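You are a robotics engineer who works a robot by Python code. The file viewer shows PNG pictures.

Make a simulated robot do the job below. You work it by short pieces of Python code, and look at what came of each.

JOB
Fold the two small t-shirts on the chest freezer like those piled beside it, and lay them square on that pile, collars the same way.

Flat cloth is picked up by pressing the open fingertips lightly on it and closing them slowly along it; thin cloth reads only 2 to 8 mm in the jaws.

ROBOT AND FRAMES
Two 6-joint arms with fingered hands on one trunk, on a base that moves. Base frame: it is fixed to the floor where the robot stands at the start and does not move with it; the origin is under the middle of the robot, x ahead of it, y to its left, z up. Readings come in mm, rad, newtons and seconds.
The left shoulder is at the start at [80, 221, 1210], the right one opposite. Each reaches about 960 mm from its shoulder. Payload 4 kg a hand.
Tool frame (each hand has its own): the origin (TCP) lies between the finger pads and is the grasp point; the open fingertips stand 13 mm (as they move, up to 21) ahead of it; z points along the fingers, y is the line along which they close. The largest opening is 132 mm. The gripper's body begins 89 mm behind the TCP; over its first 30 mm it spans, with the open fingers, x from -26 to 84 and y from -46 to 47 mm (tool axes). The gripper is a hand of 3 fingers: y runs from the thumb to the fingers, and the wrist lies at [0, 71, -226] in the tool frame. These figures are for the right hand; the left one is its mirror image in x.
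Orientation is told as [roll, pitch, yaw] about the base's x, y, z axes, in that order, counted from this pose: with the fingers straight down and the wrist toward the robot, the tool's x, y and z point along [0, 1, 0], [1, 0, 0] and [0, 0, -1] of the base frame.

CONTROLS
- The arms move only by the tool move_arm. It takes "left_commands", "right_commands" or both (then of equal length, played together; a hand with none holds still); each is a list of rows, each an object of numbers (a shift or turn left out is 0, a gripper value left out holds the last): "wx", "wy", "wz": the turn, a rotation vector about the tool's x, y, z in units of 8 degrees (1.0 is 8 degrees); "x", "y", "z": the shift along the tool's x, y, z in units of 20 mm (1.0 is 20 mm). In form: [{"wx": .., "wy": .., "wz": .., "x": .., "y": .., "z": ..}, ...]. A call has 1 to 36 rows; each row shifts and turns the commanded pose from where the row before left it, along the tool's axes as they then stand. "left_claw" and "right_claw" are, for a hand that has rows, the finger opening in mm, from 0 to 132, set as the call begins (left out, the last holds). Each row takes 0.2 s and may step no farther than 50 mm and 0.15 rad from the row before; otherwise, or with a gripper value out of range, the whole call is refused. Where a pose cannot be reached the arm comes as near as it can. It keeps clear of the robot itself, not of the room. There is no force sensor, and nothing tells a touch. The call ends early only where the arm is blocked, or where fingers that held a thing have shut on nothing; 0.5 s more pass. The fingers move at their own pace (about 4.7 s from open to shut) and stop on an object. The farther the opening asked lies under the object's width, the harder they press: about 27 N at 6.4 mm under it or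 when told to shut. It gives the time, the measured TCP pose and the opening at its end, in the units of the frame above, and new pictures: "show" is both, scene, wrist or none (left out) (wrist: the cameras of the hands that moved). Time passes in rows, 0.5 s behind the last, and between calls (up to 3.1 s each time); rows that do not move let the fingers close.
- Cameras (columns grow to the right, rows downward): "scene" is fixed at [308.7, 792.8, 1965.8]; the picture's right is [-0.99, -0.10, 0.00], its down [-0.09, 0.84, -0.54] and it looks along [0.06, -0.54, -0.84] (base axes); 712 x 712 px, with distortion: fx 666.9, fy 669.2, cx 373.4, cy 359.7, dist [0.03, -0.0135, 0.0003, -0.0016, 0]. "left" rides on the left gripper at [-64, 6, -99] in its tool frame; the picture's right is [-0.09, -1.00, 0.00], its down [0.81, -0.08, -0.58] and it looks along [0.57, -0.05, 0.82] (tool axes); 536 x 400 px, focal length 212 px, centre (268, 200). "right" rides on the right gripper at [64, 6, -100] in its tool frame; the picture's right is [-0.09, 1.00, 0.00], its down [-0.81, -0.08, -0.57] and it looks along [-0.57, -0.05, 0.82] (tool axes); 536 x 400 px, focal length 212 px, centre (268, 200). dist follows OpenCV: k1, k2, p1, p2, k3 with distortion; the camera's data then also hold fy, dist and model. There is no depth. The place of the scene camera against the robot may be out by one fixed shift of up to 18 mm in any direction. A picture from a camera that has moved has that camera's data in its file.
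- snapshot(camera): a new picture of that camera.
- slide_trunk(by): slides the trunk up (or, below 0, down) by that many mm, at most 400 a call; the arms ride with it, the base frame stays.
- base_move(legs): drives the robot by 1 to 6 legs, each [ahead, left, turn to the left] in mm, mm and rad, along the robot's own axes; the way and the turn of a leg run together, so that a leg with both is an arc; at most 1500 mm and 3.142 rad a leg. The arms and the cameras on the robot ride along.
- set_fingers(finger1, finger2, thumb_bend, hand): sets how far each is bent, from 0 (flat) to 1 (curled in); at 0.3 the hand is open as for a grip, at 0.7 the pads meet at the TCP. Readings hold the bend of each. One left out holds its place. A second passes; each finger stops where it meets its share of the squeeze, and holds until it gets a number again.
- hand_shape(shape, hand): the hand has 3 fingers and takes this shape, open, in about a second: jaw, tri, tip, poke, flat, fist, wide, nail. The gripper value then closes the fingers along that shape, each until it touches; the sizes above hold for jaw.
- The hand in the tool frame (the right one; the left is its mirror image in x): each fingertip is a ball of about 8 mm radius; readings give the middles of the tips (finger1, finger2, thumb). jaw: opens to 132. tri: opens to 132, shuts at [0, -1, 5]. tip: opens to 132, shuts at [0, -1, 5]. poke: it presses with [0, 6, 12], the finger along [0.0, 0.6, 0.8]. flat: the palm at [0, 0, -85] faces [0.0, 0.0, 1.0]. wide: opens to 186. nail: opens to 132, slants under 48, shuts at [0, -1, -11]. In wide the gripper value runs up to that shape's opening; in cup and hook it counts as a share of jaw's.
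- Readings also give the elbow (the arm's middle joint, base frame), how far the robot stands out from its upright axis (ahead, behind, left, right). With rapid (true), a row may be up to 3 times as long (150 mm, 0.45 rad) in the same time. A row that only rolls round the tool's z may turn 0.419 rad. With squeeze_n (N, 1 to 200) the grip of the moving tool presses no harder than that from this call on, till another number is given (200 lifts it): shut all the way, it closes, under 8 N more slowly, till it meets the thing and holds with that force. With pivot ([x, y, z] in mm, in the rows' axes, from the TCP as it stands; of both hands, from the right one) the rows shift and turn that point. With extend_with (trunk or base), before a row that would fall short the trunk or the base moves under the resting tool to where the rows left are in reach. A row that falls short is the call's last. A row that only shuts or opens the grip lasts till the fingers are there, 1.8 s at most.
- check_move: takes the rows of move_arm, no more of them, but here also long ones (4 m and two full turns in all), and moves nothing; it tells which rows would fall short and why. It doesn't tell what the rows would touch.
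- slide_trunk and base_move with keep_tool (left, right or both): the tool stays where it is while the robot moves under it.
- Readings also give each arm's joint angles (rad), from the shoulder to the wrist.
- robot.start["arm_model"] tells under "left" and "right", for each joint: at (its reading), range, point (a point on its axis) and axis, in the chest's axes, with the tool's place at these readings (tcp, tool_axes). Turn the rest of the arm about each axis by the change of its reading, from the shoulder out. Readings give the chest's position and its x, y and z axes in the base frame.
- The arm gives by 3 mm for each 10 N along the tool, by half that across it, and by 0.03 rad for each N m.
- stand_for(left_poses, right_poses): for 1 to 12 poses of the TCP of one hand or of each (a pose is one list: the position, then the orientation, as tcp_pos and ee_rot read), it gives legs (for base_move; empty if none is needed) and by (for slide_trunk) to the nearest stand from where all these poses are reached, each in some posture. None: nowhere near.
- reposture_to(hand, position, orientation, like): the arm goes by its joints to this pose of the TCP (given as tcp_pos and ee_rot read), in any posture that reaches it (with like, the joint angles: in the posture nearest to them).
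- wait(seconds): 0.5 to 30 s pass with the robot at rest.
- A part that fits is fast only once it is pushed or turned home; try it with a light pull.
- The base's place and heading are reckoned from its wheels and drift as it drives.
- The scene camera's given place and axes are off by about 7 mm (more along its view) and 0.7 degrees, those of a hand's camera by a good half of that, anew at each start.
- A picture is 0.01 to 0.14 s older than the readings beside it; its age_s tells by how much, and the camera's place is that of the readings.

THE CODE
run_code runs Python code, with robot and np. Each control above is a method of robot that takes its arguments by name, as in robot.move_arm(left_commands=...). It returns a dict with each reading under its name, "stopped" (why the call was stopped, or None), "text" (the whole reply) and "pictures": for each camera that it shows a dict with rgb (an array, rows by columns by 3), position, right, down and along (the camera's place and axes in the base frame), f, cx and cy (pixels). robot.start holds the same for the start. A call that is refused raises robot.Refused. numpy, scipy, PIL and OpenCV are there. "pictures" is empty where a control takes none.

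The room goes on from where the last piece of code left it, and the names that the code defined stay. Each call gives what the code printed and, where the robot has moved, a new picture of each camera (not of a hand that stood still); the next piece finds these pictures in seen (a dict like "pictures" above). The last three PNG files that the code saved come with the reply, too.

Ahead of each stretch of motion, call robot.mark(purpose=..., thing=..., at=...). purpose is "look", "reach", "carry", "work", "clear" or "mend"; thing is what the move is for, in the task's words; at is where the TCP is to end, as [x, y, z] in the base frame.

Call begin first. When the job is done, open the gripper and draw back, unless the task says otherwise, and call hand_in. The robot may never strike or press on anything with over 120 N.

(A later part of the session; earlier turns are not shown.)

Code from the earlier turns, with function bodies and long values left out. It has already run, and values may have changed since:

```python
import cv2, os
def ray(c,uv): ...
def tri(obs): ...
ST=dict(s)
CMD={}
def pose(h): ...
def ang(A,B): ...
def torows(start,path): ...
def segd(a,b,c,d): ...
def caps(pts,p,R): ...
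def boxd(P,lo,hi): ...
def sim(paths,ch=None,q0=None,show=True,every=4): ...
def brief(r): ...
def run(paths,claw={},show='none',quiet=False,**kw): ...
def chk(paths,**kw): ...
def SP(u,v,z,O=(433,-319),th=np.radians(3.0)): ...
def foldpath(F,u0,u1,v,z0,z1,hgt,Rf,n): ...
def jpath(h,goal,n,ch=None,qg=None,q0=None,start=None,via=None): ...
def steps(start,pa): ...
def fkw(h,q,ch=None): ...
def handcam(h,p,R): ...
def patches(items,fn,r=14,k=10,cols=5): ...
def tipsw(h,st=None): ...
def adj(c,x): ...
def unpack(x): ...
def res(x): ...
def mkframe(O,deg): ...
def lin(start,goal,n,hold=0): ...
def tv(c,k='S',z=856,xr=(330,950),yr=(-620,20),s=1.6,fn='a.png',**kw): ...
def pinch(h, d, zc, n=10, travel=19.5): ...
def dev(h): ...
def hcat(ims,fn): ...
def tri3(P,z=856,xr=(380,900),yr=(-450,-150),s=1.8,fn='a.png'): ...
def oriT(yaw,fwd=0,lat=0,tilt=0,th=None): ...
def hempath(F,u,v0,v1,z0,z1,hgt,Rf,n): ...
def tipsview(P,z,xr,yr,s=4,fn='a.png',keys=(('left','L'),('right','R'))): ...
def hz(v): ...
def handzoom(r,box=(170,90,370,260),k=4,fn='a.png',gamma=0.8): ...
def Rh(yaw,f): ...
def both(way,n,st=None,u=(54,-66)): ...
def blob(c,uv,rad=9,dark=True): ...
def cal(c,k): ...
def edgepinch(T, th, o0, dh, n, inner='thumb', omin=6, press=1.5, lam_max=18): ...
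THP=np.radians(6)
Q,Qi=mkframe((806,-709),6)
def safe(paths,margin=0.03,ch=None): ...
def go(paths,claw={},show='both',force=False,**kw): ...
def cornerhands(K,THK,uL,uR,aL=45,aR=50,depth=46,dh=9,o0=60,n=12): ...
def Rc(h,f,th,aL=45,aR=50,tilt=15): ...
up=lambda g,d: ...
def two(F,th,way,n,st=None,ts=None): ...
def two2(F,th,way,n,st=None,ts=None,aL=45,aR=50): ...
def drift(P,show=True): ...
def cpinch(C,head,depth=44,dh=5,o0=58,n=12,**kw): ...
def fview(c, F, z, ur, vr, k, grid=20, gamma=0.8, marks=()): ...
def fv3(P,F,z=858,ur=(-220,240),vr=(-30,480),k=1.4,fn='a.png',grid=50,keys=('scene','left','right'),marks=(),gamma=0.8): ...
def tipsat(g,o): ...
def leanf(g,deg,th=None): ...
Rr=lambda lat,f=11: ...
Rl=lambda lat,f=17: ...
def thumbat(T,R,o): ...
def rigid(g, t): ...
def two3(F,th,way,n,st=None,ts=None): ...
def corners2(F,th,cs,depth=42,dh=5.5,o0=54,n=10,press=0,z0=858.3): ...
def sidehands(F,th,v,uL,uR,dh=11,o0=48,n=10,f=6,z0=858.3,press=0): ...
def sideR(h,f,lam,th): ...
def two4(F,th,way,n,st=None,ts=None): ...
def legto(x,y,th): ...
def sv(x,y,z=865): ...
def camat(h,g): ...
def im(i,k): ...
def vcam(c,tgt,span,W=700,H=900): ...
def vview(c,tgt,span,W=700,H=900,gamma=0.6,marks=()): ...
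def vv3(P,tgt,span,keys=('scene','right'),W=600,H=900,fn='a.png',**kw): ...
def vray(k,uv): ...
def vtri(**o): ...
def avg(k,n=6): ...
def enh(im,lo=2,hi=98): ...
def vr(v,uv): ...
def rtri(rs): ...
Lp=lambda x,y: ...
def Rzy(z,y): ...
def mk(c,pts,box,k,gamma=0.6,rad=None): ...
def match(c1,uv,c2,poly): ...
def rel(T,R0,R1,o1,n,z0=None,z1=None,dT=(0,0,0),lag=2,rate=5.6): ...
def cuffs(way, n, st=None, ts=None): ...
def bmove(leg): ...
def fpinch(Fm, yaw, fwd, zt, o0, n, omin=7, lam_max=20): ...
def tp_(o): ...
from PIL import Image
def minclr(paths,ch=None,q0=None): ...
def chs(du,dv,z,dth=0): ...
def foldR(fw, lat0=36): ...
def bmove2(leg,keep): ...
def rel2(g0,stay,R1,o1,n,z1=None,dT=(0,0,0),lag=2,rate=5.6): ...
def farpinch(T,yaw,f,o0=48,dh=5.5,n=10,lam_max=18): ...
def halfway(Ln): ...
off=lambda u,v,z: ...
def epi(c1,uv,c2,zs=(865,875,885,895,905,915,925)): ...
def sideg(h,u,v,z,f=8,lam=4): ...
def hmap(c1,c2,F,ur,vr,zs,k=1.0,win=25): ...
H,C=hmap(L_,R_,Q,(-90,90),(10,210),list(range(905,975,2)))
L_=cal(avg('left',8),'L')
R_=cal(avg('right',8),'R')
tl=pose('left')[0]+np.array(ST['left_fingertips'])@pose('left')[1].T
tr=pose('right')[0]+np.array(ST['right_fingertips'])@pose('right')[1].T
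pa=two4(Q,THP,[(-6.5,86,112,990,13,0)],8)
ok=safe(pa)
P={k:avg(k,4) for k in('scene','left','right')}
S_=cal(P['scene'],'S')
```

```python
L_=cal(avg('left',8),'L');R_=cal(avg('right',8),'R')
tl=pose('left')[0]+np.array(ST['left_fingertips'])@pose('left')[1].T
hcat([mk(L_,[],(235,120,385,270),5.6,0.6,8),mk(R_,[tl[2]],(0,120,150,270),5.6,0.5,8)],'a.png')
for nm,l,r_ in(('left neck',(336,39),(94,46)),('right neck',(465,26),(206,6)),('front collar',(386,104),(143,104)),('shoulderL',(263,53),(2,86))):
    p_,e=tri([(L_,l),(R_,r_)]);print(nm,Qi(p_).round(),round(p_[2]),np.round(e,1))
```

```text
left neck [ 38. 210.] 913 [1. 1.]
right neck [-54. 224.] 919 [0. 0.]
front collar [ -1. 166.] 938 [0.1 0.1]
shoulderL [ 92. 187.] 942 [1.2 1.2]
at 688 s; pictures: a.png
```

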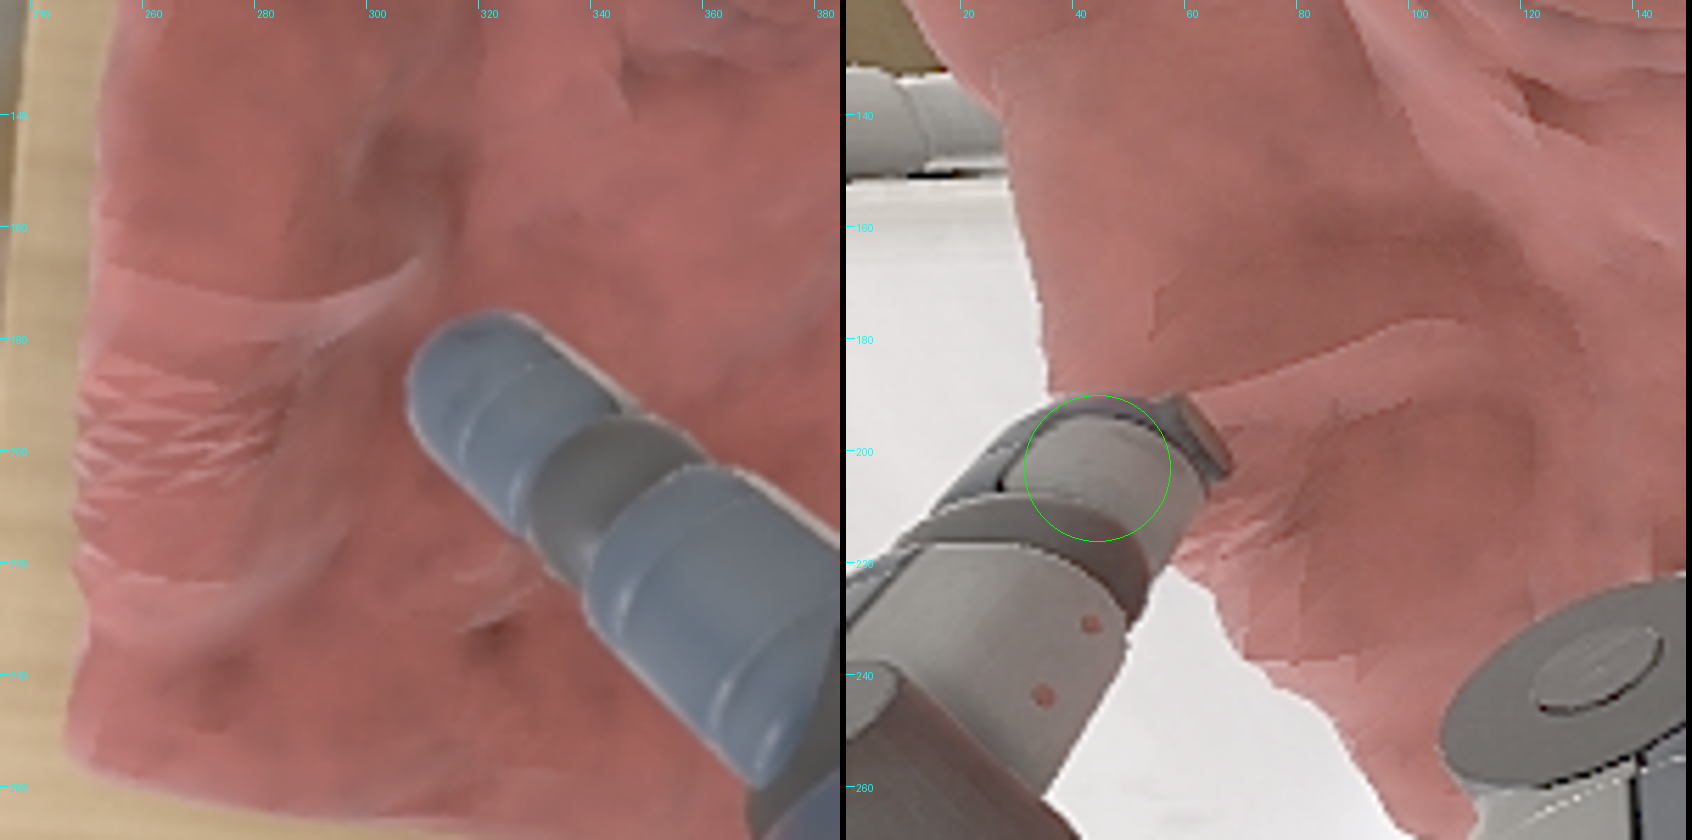

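```python
def chain(steps):
    st=dict(CMD);out={'left':[],'right':[]}
    for way,n in steps:
        p_=two4(Q,THP,way,n,st=st)
        for h in out: out[h]+=p_[h];st[h]=p_[h][-1]
    return out
u0=-3;w=54
pa=chain([([(u0,w+4,136,968,19,5),(u0,w,142,930,20,6)],8),
          ([(u0,w,141,962,19.5,6),(u0,w,112,976,16,6),(u0,w,85,964,12,6),(u0,w,84,929,11,6)],12),
          ([(u0,w,84,956,11,6),(u0,w,60,966,9,6),(u0,w,35,956,7,6),(u0,w,34,928,6,6)],11),
          ([(u0,w,34,965,6,6),(u0,w+10,15,1030,8,5)],8)])
sim(pa,every=4);ok=safe(pa)
t=robot.check_move(**{h+'_commands':torows(CMD[h],p_[:36]) for h,p_ in pa.items()})['text'];print(ok,t[:60],minclr(pa)[:2])
```

```text
0 | l [ 915 -623  988] q[-0.17  1.02  0.77  0.66 -1.44  1.69] e0 dq0.08 wall163 | r [ 931 -782  988] q[-0.03  1.    0.81  0.71 -1.56  1.58] e0 dq0.04 basket85  self67 
 4 | l [ 938 -642  959] q[-0.17  1.04  0.62  0.76 -1.26  1.53] e0 dq0.05 table134 | r [ 950 -754  960] q[-0.04  1.    0.69  0.79 -1.4   1.44] e0 dq0.04 basket72  self37 
 8 | l [ 942 -643  938] q[-0.17  1.06  0.51  0.79 -1.2   1.45] e0 dq0.04 table113 | r [ 953 -751  938] q[-0.04  1.02  0.59  0.82 -1.34  1.37] e0 dq0.03 basket58  self35 
12 | l [ 927 -645  973] q[-0.17  1.01  0.72  0.76 -1.34  1.6 ] e0 dq0.11 table149 | r [ 938 -752  973] q[-0.04  0.98  0.77  0.8  -1.47  1.5 ] e0 dq0.10 basket82  self35 
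16 | l [ 885 -649  957] q[-0.18  0.91  0.89  0.75 -1.45  1.72] e0 dq0.02 table136 | r [ 896 -757  957] q[-0.04  0.88  0.94  0.8  -1.58  1.62] e0 dq0.02 basket72  self35 
20 | l [ 884 -649  937] q[-0.18  0.91  0.83  0.76 -1.42  1.69] e0 dq0.02 table116 | r [ 895 -757  937] q[-0.04  0.88  0.88  0.8  -1.55  1.59] e0 dq0.02 basket59  self35 
24 | l [ 866 -651  965] q[-0.18  0.87  0.98  0.75 -1.52  1.8 ] e0 dq0.09 table145 | r [ 877 -759  965] q[-0.04  0.85  1.03  0.8  -1.65  1.69] e0 dq0.09 basket78  self35 
28 | l [ 835 -655  945] q[-0.19  0.79  1.09  0.76 -1.57  1.85] e0 dq0.02 table126 | r [ 846 -762  945] q[-0.04  0.77  1.13  0.81 -1.7   1.74] e0 dq0.02 basket63  self35 
32 | l [ 834 -655  949] q[-0.19  0.8   1.09  0.76 -1.58  1.86] e0 dq0.02 table130 | r [ 846 -762  949] q[-0.04  0.78  1.12  0.81 -1.71  1.75] e0 dq0.02 basket66  self35 
36 | l [ 824 -650 1011] q[-0.19  0.81  1.26  0.75 -1.7   1.97] e0 dq0.05 freezer180 | r [ 836 -769 1011] q[-0.04  0.79  1.29  0.82 -1.82  1.86] e0 dq0.05 basket112  self43 
38 | l [ 815 -647 1030] q[-0.19  0.8   1.33  0.75 -1.74  2.  ] e0 dq0.03 freezer178 | r [ 828 -774 1030] q[-0.03  0.78  1.36  0.83 -1.86  1.9 ] e0 dq0.03 basket127  self51 
True every row is in reach
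left fingertips at the last pose, as n (np.float64(34.63461584723947), 2.5716986198751753e-11)
at 688 s; pictures: scene
```

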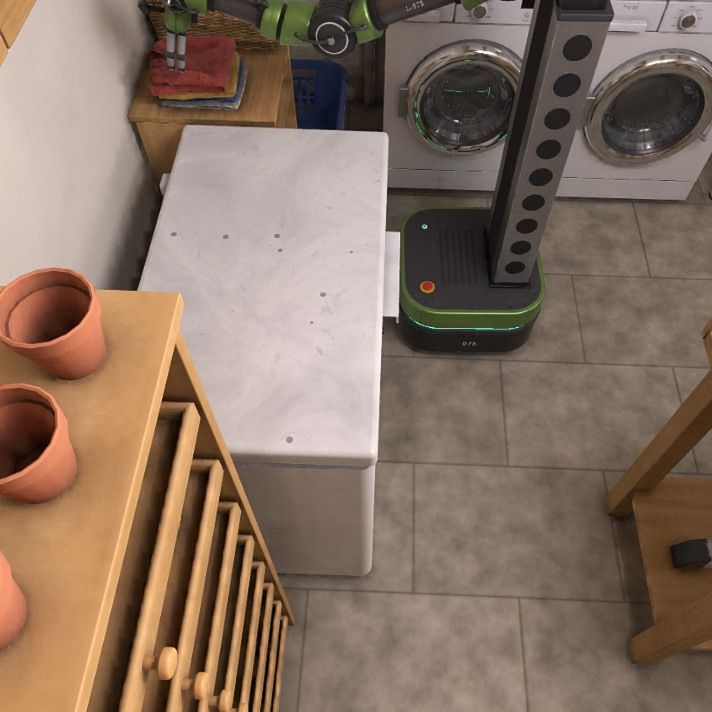

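```python
u0=-3;w=57
pa=chain([([(u0,w+8,136,970,19,5),(u0,w,142,930,20,7)],9),
          ([(u0,w,141,962,19.5,7),(u0,w,112,976,16,7),(u0,w,85,964,12,7),(u0,w,84,929,11,7)],12),
          ([(u0,w,84,956,11,7),(u0,w,60,966,9,7),(u0,w,35,956,7,7),(u0,w,34,928,6,7)],11)])
ok=safe(pa);print(ok)
# thumb knuckle place at the present opening, from the left camera
p_,R0=pose('left');o,d=ray(L_,(410,245));ot=R0.T@(o-p_);dt=R0.T@d;print('knuckle (tool)',(ot+dt*(-10-ot[0])/dt[0]).round())
if ok:
    robot.mark(purpose='work',thing='folded red t-shirt on the pile',at=pa['right'][-1][0].tolist())
    r=go(pa,{'left':26,'right':26},show='none')
    pb=chain([([(u0,w,34,965,6,7),(u0,w+14,40,1040,9,4)],9)])
    robot.mark(purpose='clear',thing='the pile',at=pb['right'][-1][0].tolist())
    r=go(pb,{'left':50,'right':50},show='both');P={k:avg(k,4) for k in('scene','left','right')}
    fv3(P,Q,z=925,ur=(-170,170),vr=(-80,290),k=1.7,fn='a.png',grid=20,gamma=0.7)
    S_=cal(P['scene'],'S');mk(S_,[],(110,0,290,130),6,0.6).save('b.png')
```

```text
True
knuckle (tool) [-10. -52. -49.]
t 694.7 stopped None
left [ 833.  -649.8  928.6] dev [-1.17  1.94  0.6 ] rot0.003 open 25.2 q [-0.17  0.77  1.08  0.78 -1.55  1.83] tips [[-12.0, 21.2, 5.1], [11.2, 21.3, 4.2], [0.3, -22.6, 4.0]]
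right [ 846.2 -763.1  927.6] dev [ 0.11  2.02 -0.4 ] rot0.004 open 25.5 q [-0.04  0.76  1.09  0.82 -1.67  1.72] tips [[12.7, 20.3, 5.1], [-11.4, 21.0, 5.7], [0.2, -21.8, 3.1]]
t 697.0 stopped None
left [ 837.2 -635.3 1040.1] dev [-1.47  1.89  0.1 ] rot0.005 open 49.6 q [-0.17  0.86  1.26  0.74 -1.74  1.97] tips [[-11.7, 33.0, 5.7], [11.8, 32.3, 5.6], [0.5, -34.2, 3.2]]
right [ 852.8 -775.8 1038.6] dev [-0.72  2.61 -1.4 ] rot0.006 open 50.0 q [-0.04  0.85  1.26  0.81 -1.84  1.86] tips [[12.4, 33.2, 4.9], [-11.9, 34.0, 5.7], [-0.2, -34.7, 4.2]]
at 697 s; pictures: scene, right, left, a.png, b.png
```

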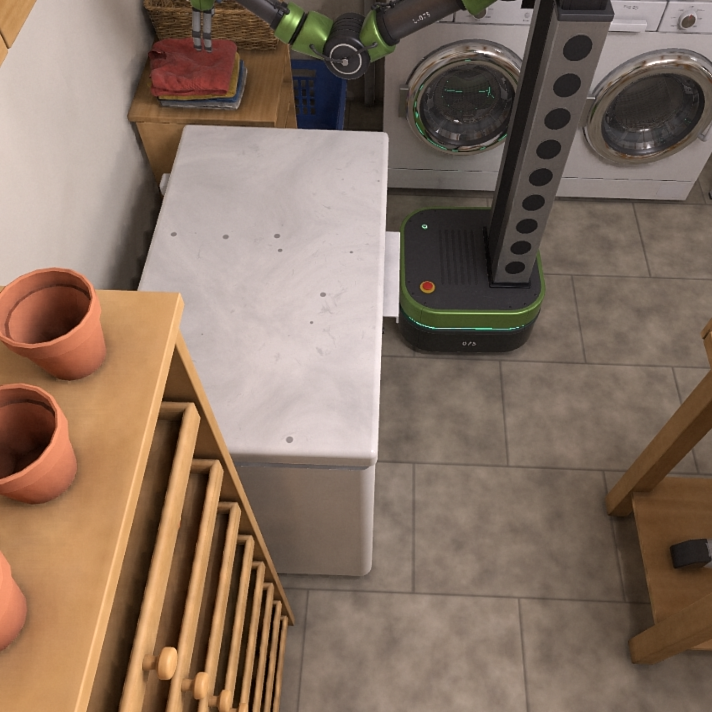

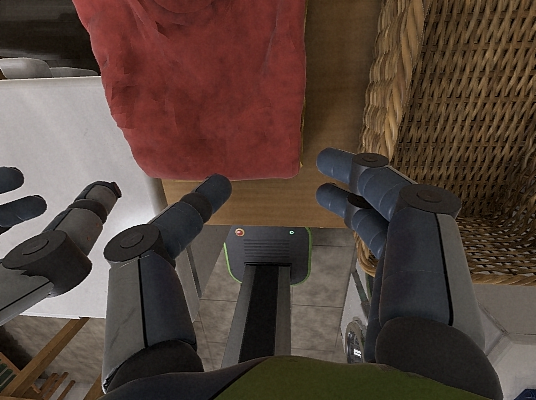

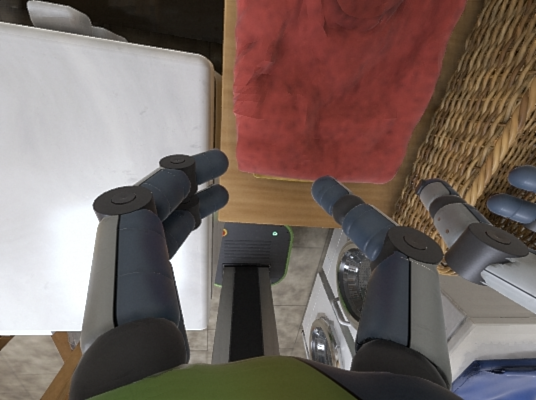

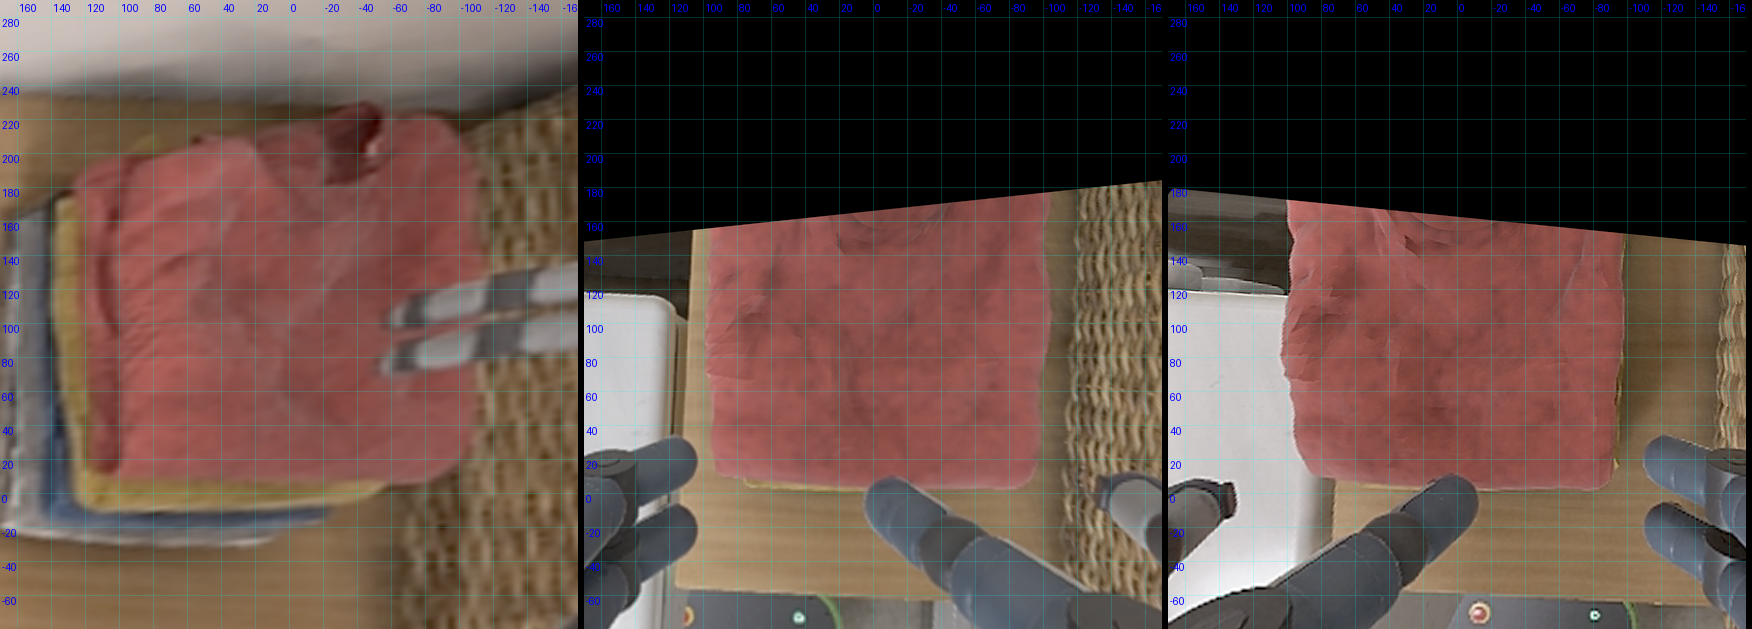

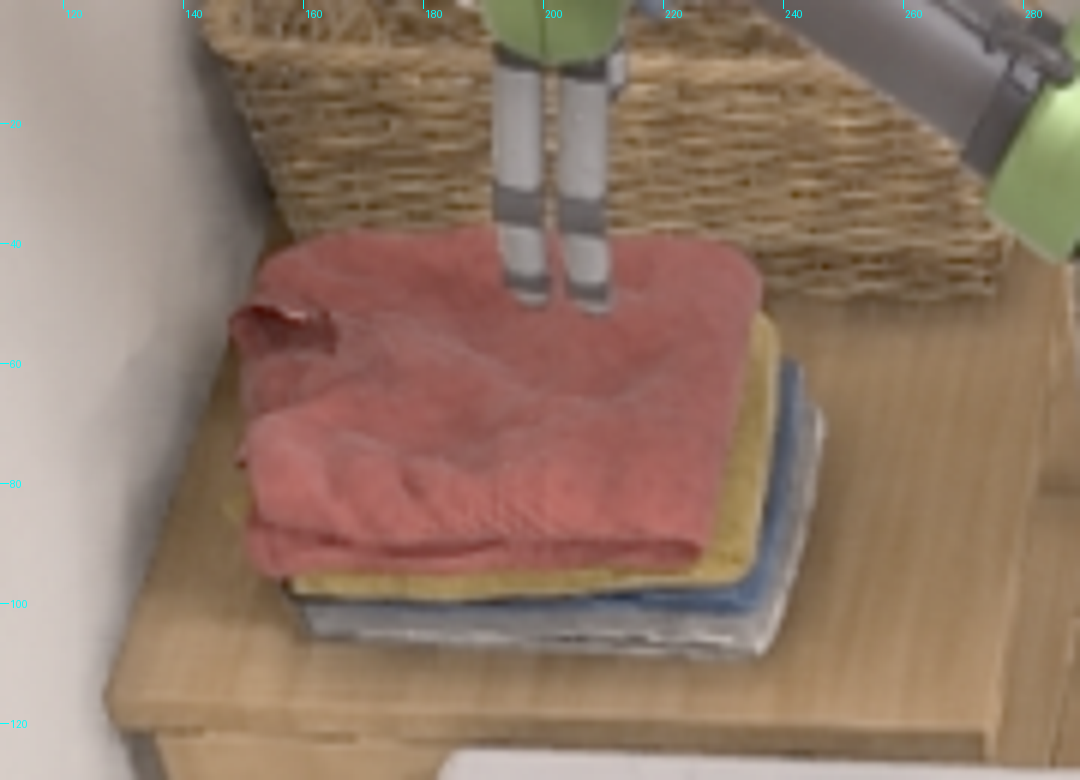

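```python
pb=chain([([(-3,85,-110,1075,14,3)],9)])
ok=safe(pb);print(ok,minclr(pb)[:2])
if ok:
    robot.mark(purpose='clear',thing='the pile',at=pb['right'][-1][0].tolist())
    r=go(pb,{'left':70,'right':70},show='scene')
now=avg('scene',8);st0=robot.start['pictures']['scene']['rgb']
hcat([Image.fromarray(st0),Image.fromarray(now['rgb'])],'a.png')
c0_=dict(cal(now,'S'));c0_['rgb']=st0
hcat([mk(c0_,[],(115,0,295,130),5,0.6),mk(cal(now,'S'),[],(115,0,295,130),5,0.6)],'b.png')
```

```text
right row 4 e0.0 [-0.02  0.65  1.72  0.85 -1.99  2.01]
False (np.float64(63.05370858738431), 15.54883866383872)
at 697 s; pictures: a.png, b.png
```

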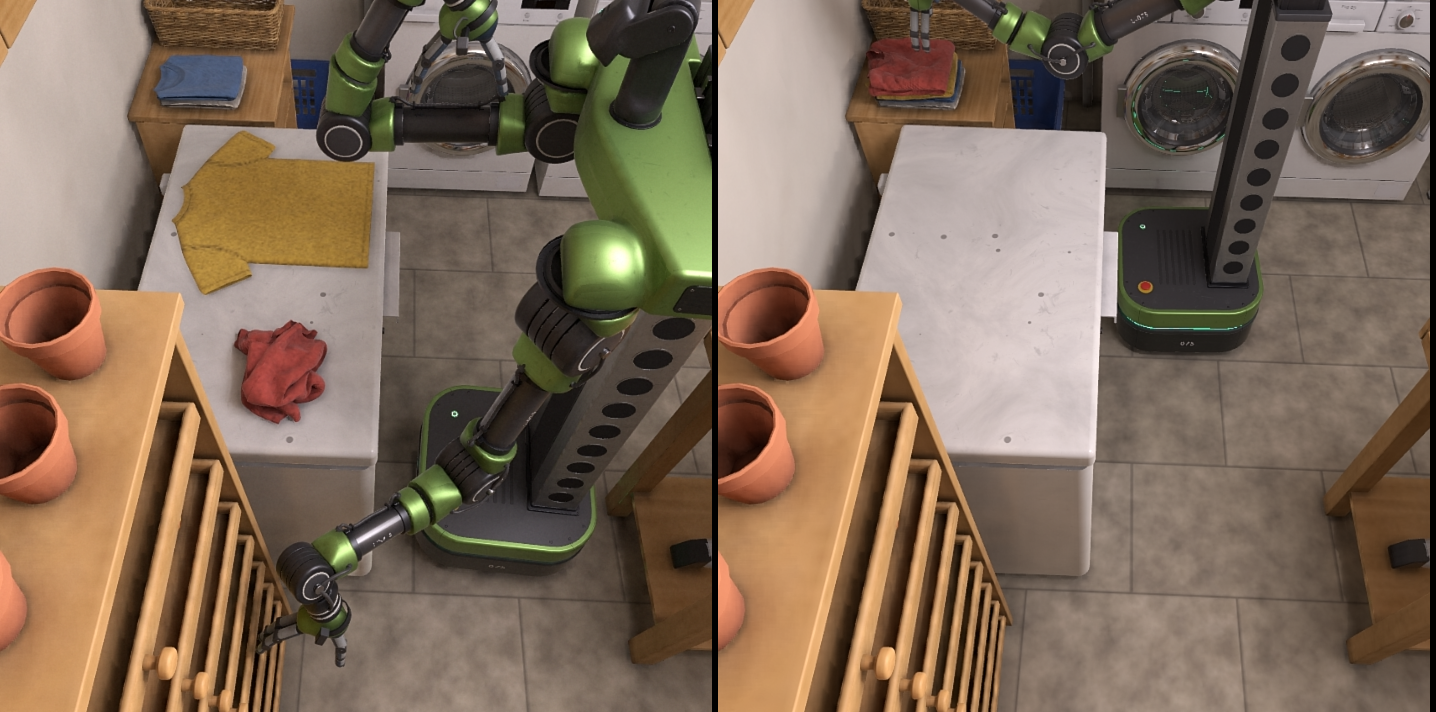

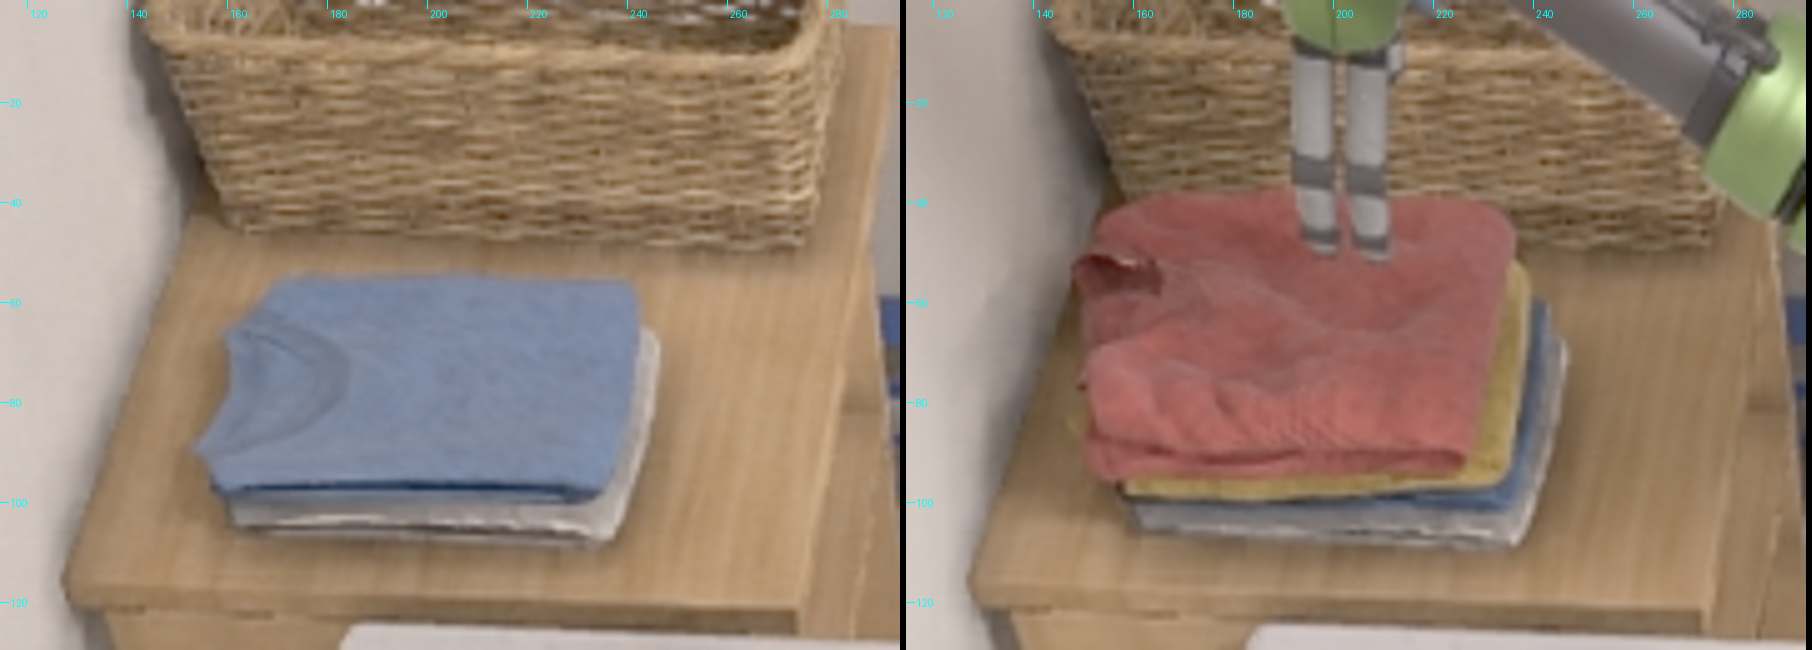

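```python
pb=chain([([(-3,84,-100,1062,27,4)],9)])
ok=safe(pb);print(ok,minclr(pb)[:3])
if ok:
    robot.mark(purpose='clear',thing='the pile',at=pb['right'][-1][0].tolist())
    r=go(pb,{'left':70,'right':70},show='both')
    now=avg('scene',8);mk(cal(now,'S'),[],(115,0,295,130),6,0.6).save('b.png')
```

```text
True (np.float64(63.182866633043574), 7.247837546178332e-13, {'left': array([0.24, 0.83, 0.  , 2.09, 0.73, 1.8 , 2.03]), 'right': array([0.03, 0.82, 0.  , 2.11, 0.83, 1.91, 1.92])})
t 700.0 stopped None
left [ 696.9 -637.3 1061.4] dev [-1.18  1.6  -0.6 ] rot0.005 open 69.6 q [-0.23  0.42  2.1   0.66 -1.81  2.03] tips [[-11.8, 43.4, 5.9], [12.4, 43.1, 4.8], [0.1, -43.8, 3.7]]
right [ 714.7 -803.4 1061.5] dev [-0.94  2.58 -0.5 ] rot0.005 open 69.6 q [-0.01  0.41  2.11  0.84 -1.92  1.92] tips [[12.9, 43.4, 5.2], [-12.0, 42.3, 4.5], [-0.3, -44.1, 3.6]]
at 700 s; pictures: scene, right, left, b.png
```

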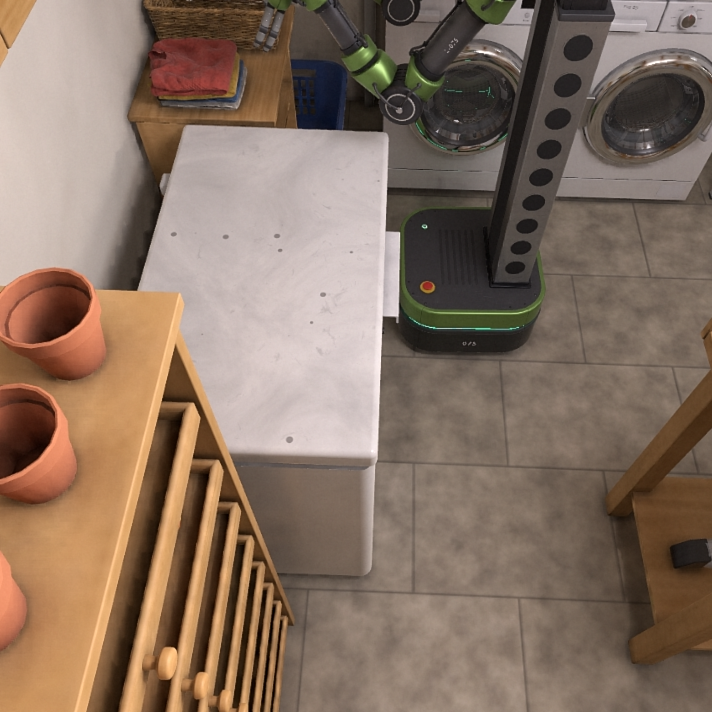

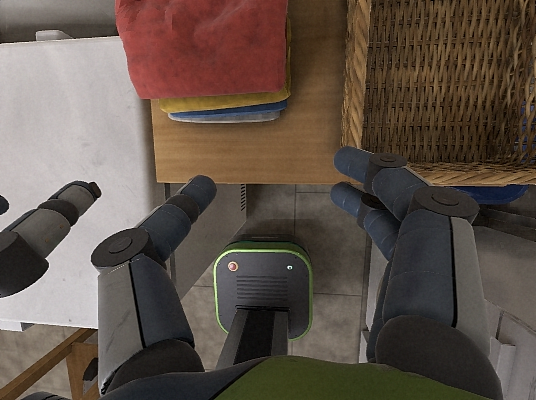

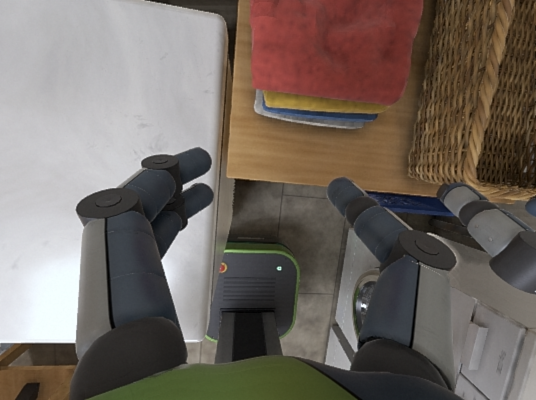

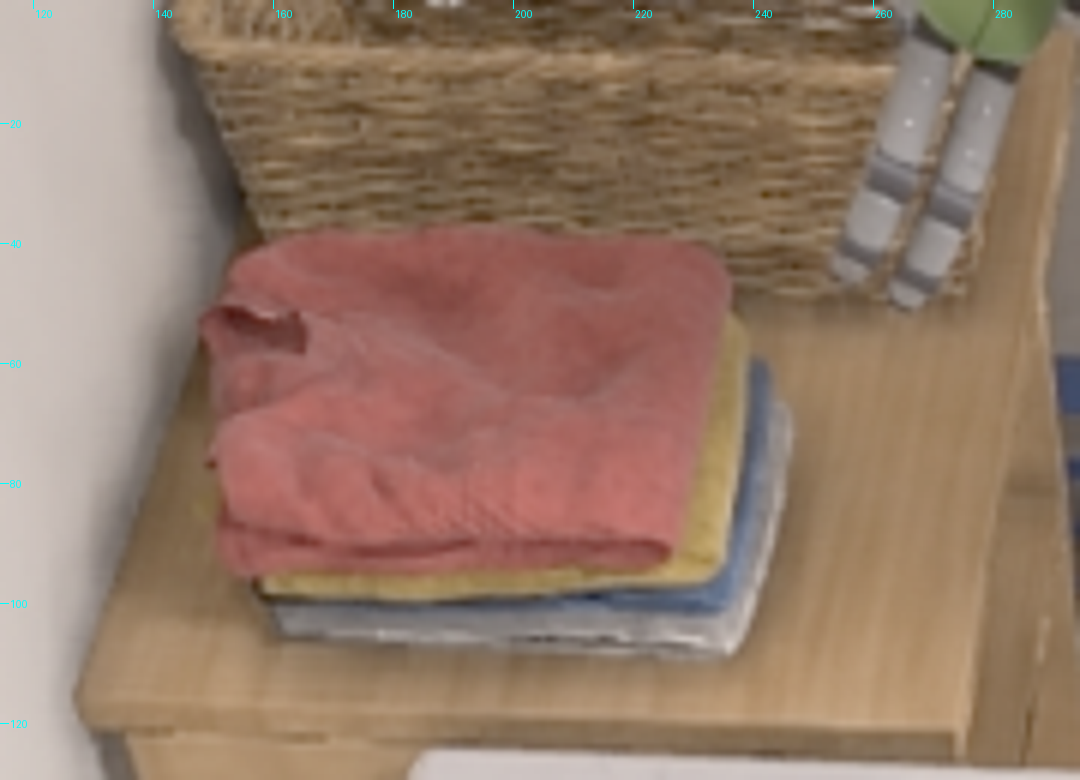

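Request:
hand_in()

```text
Handed in.
```

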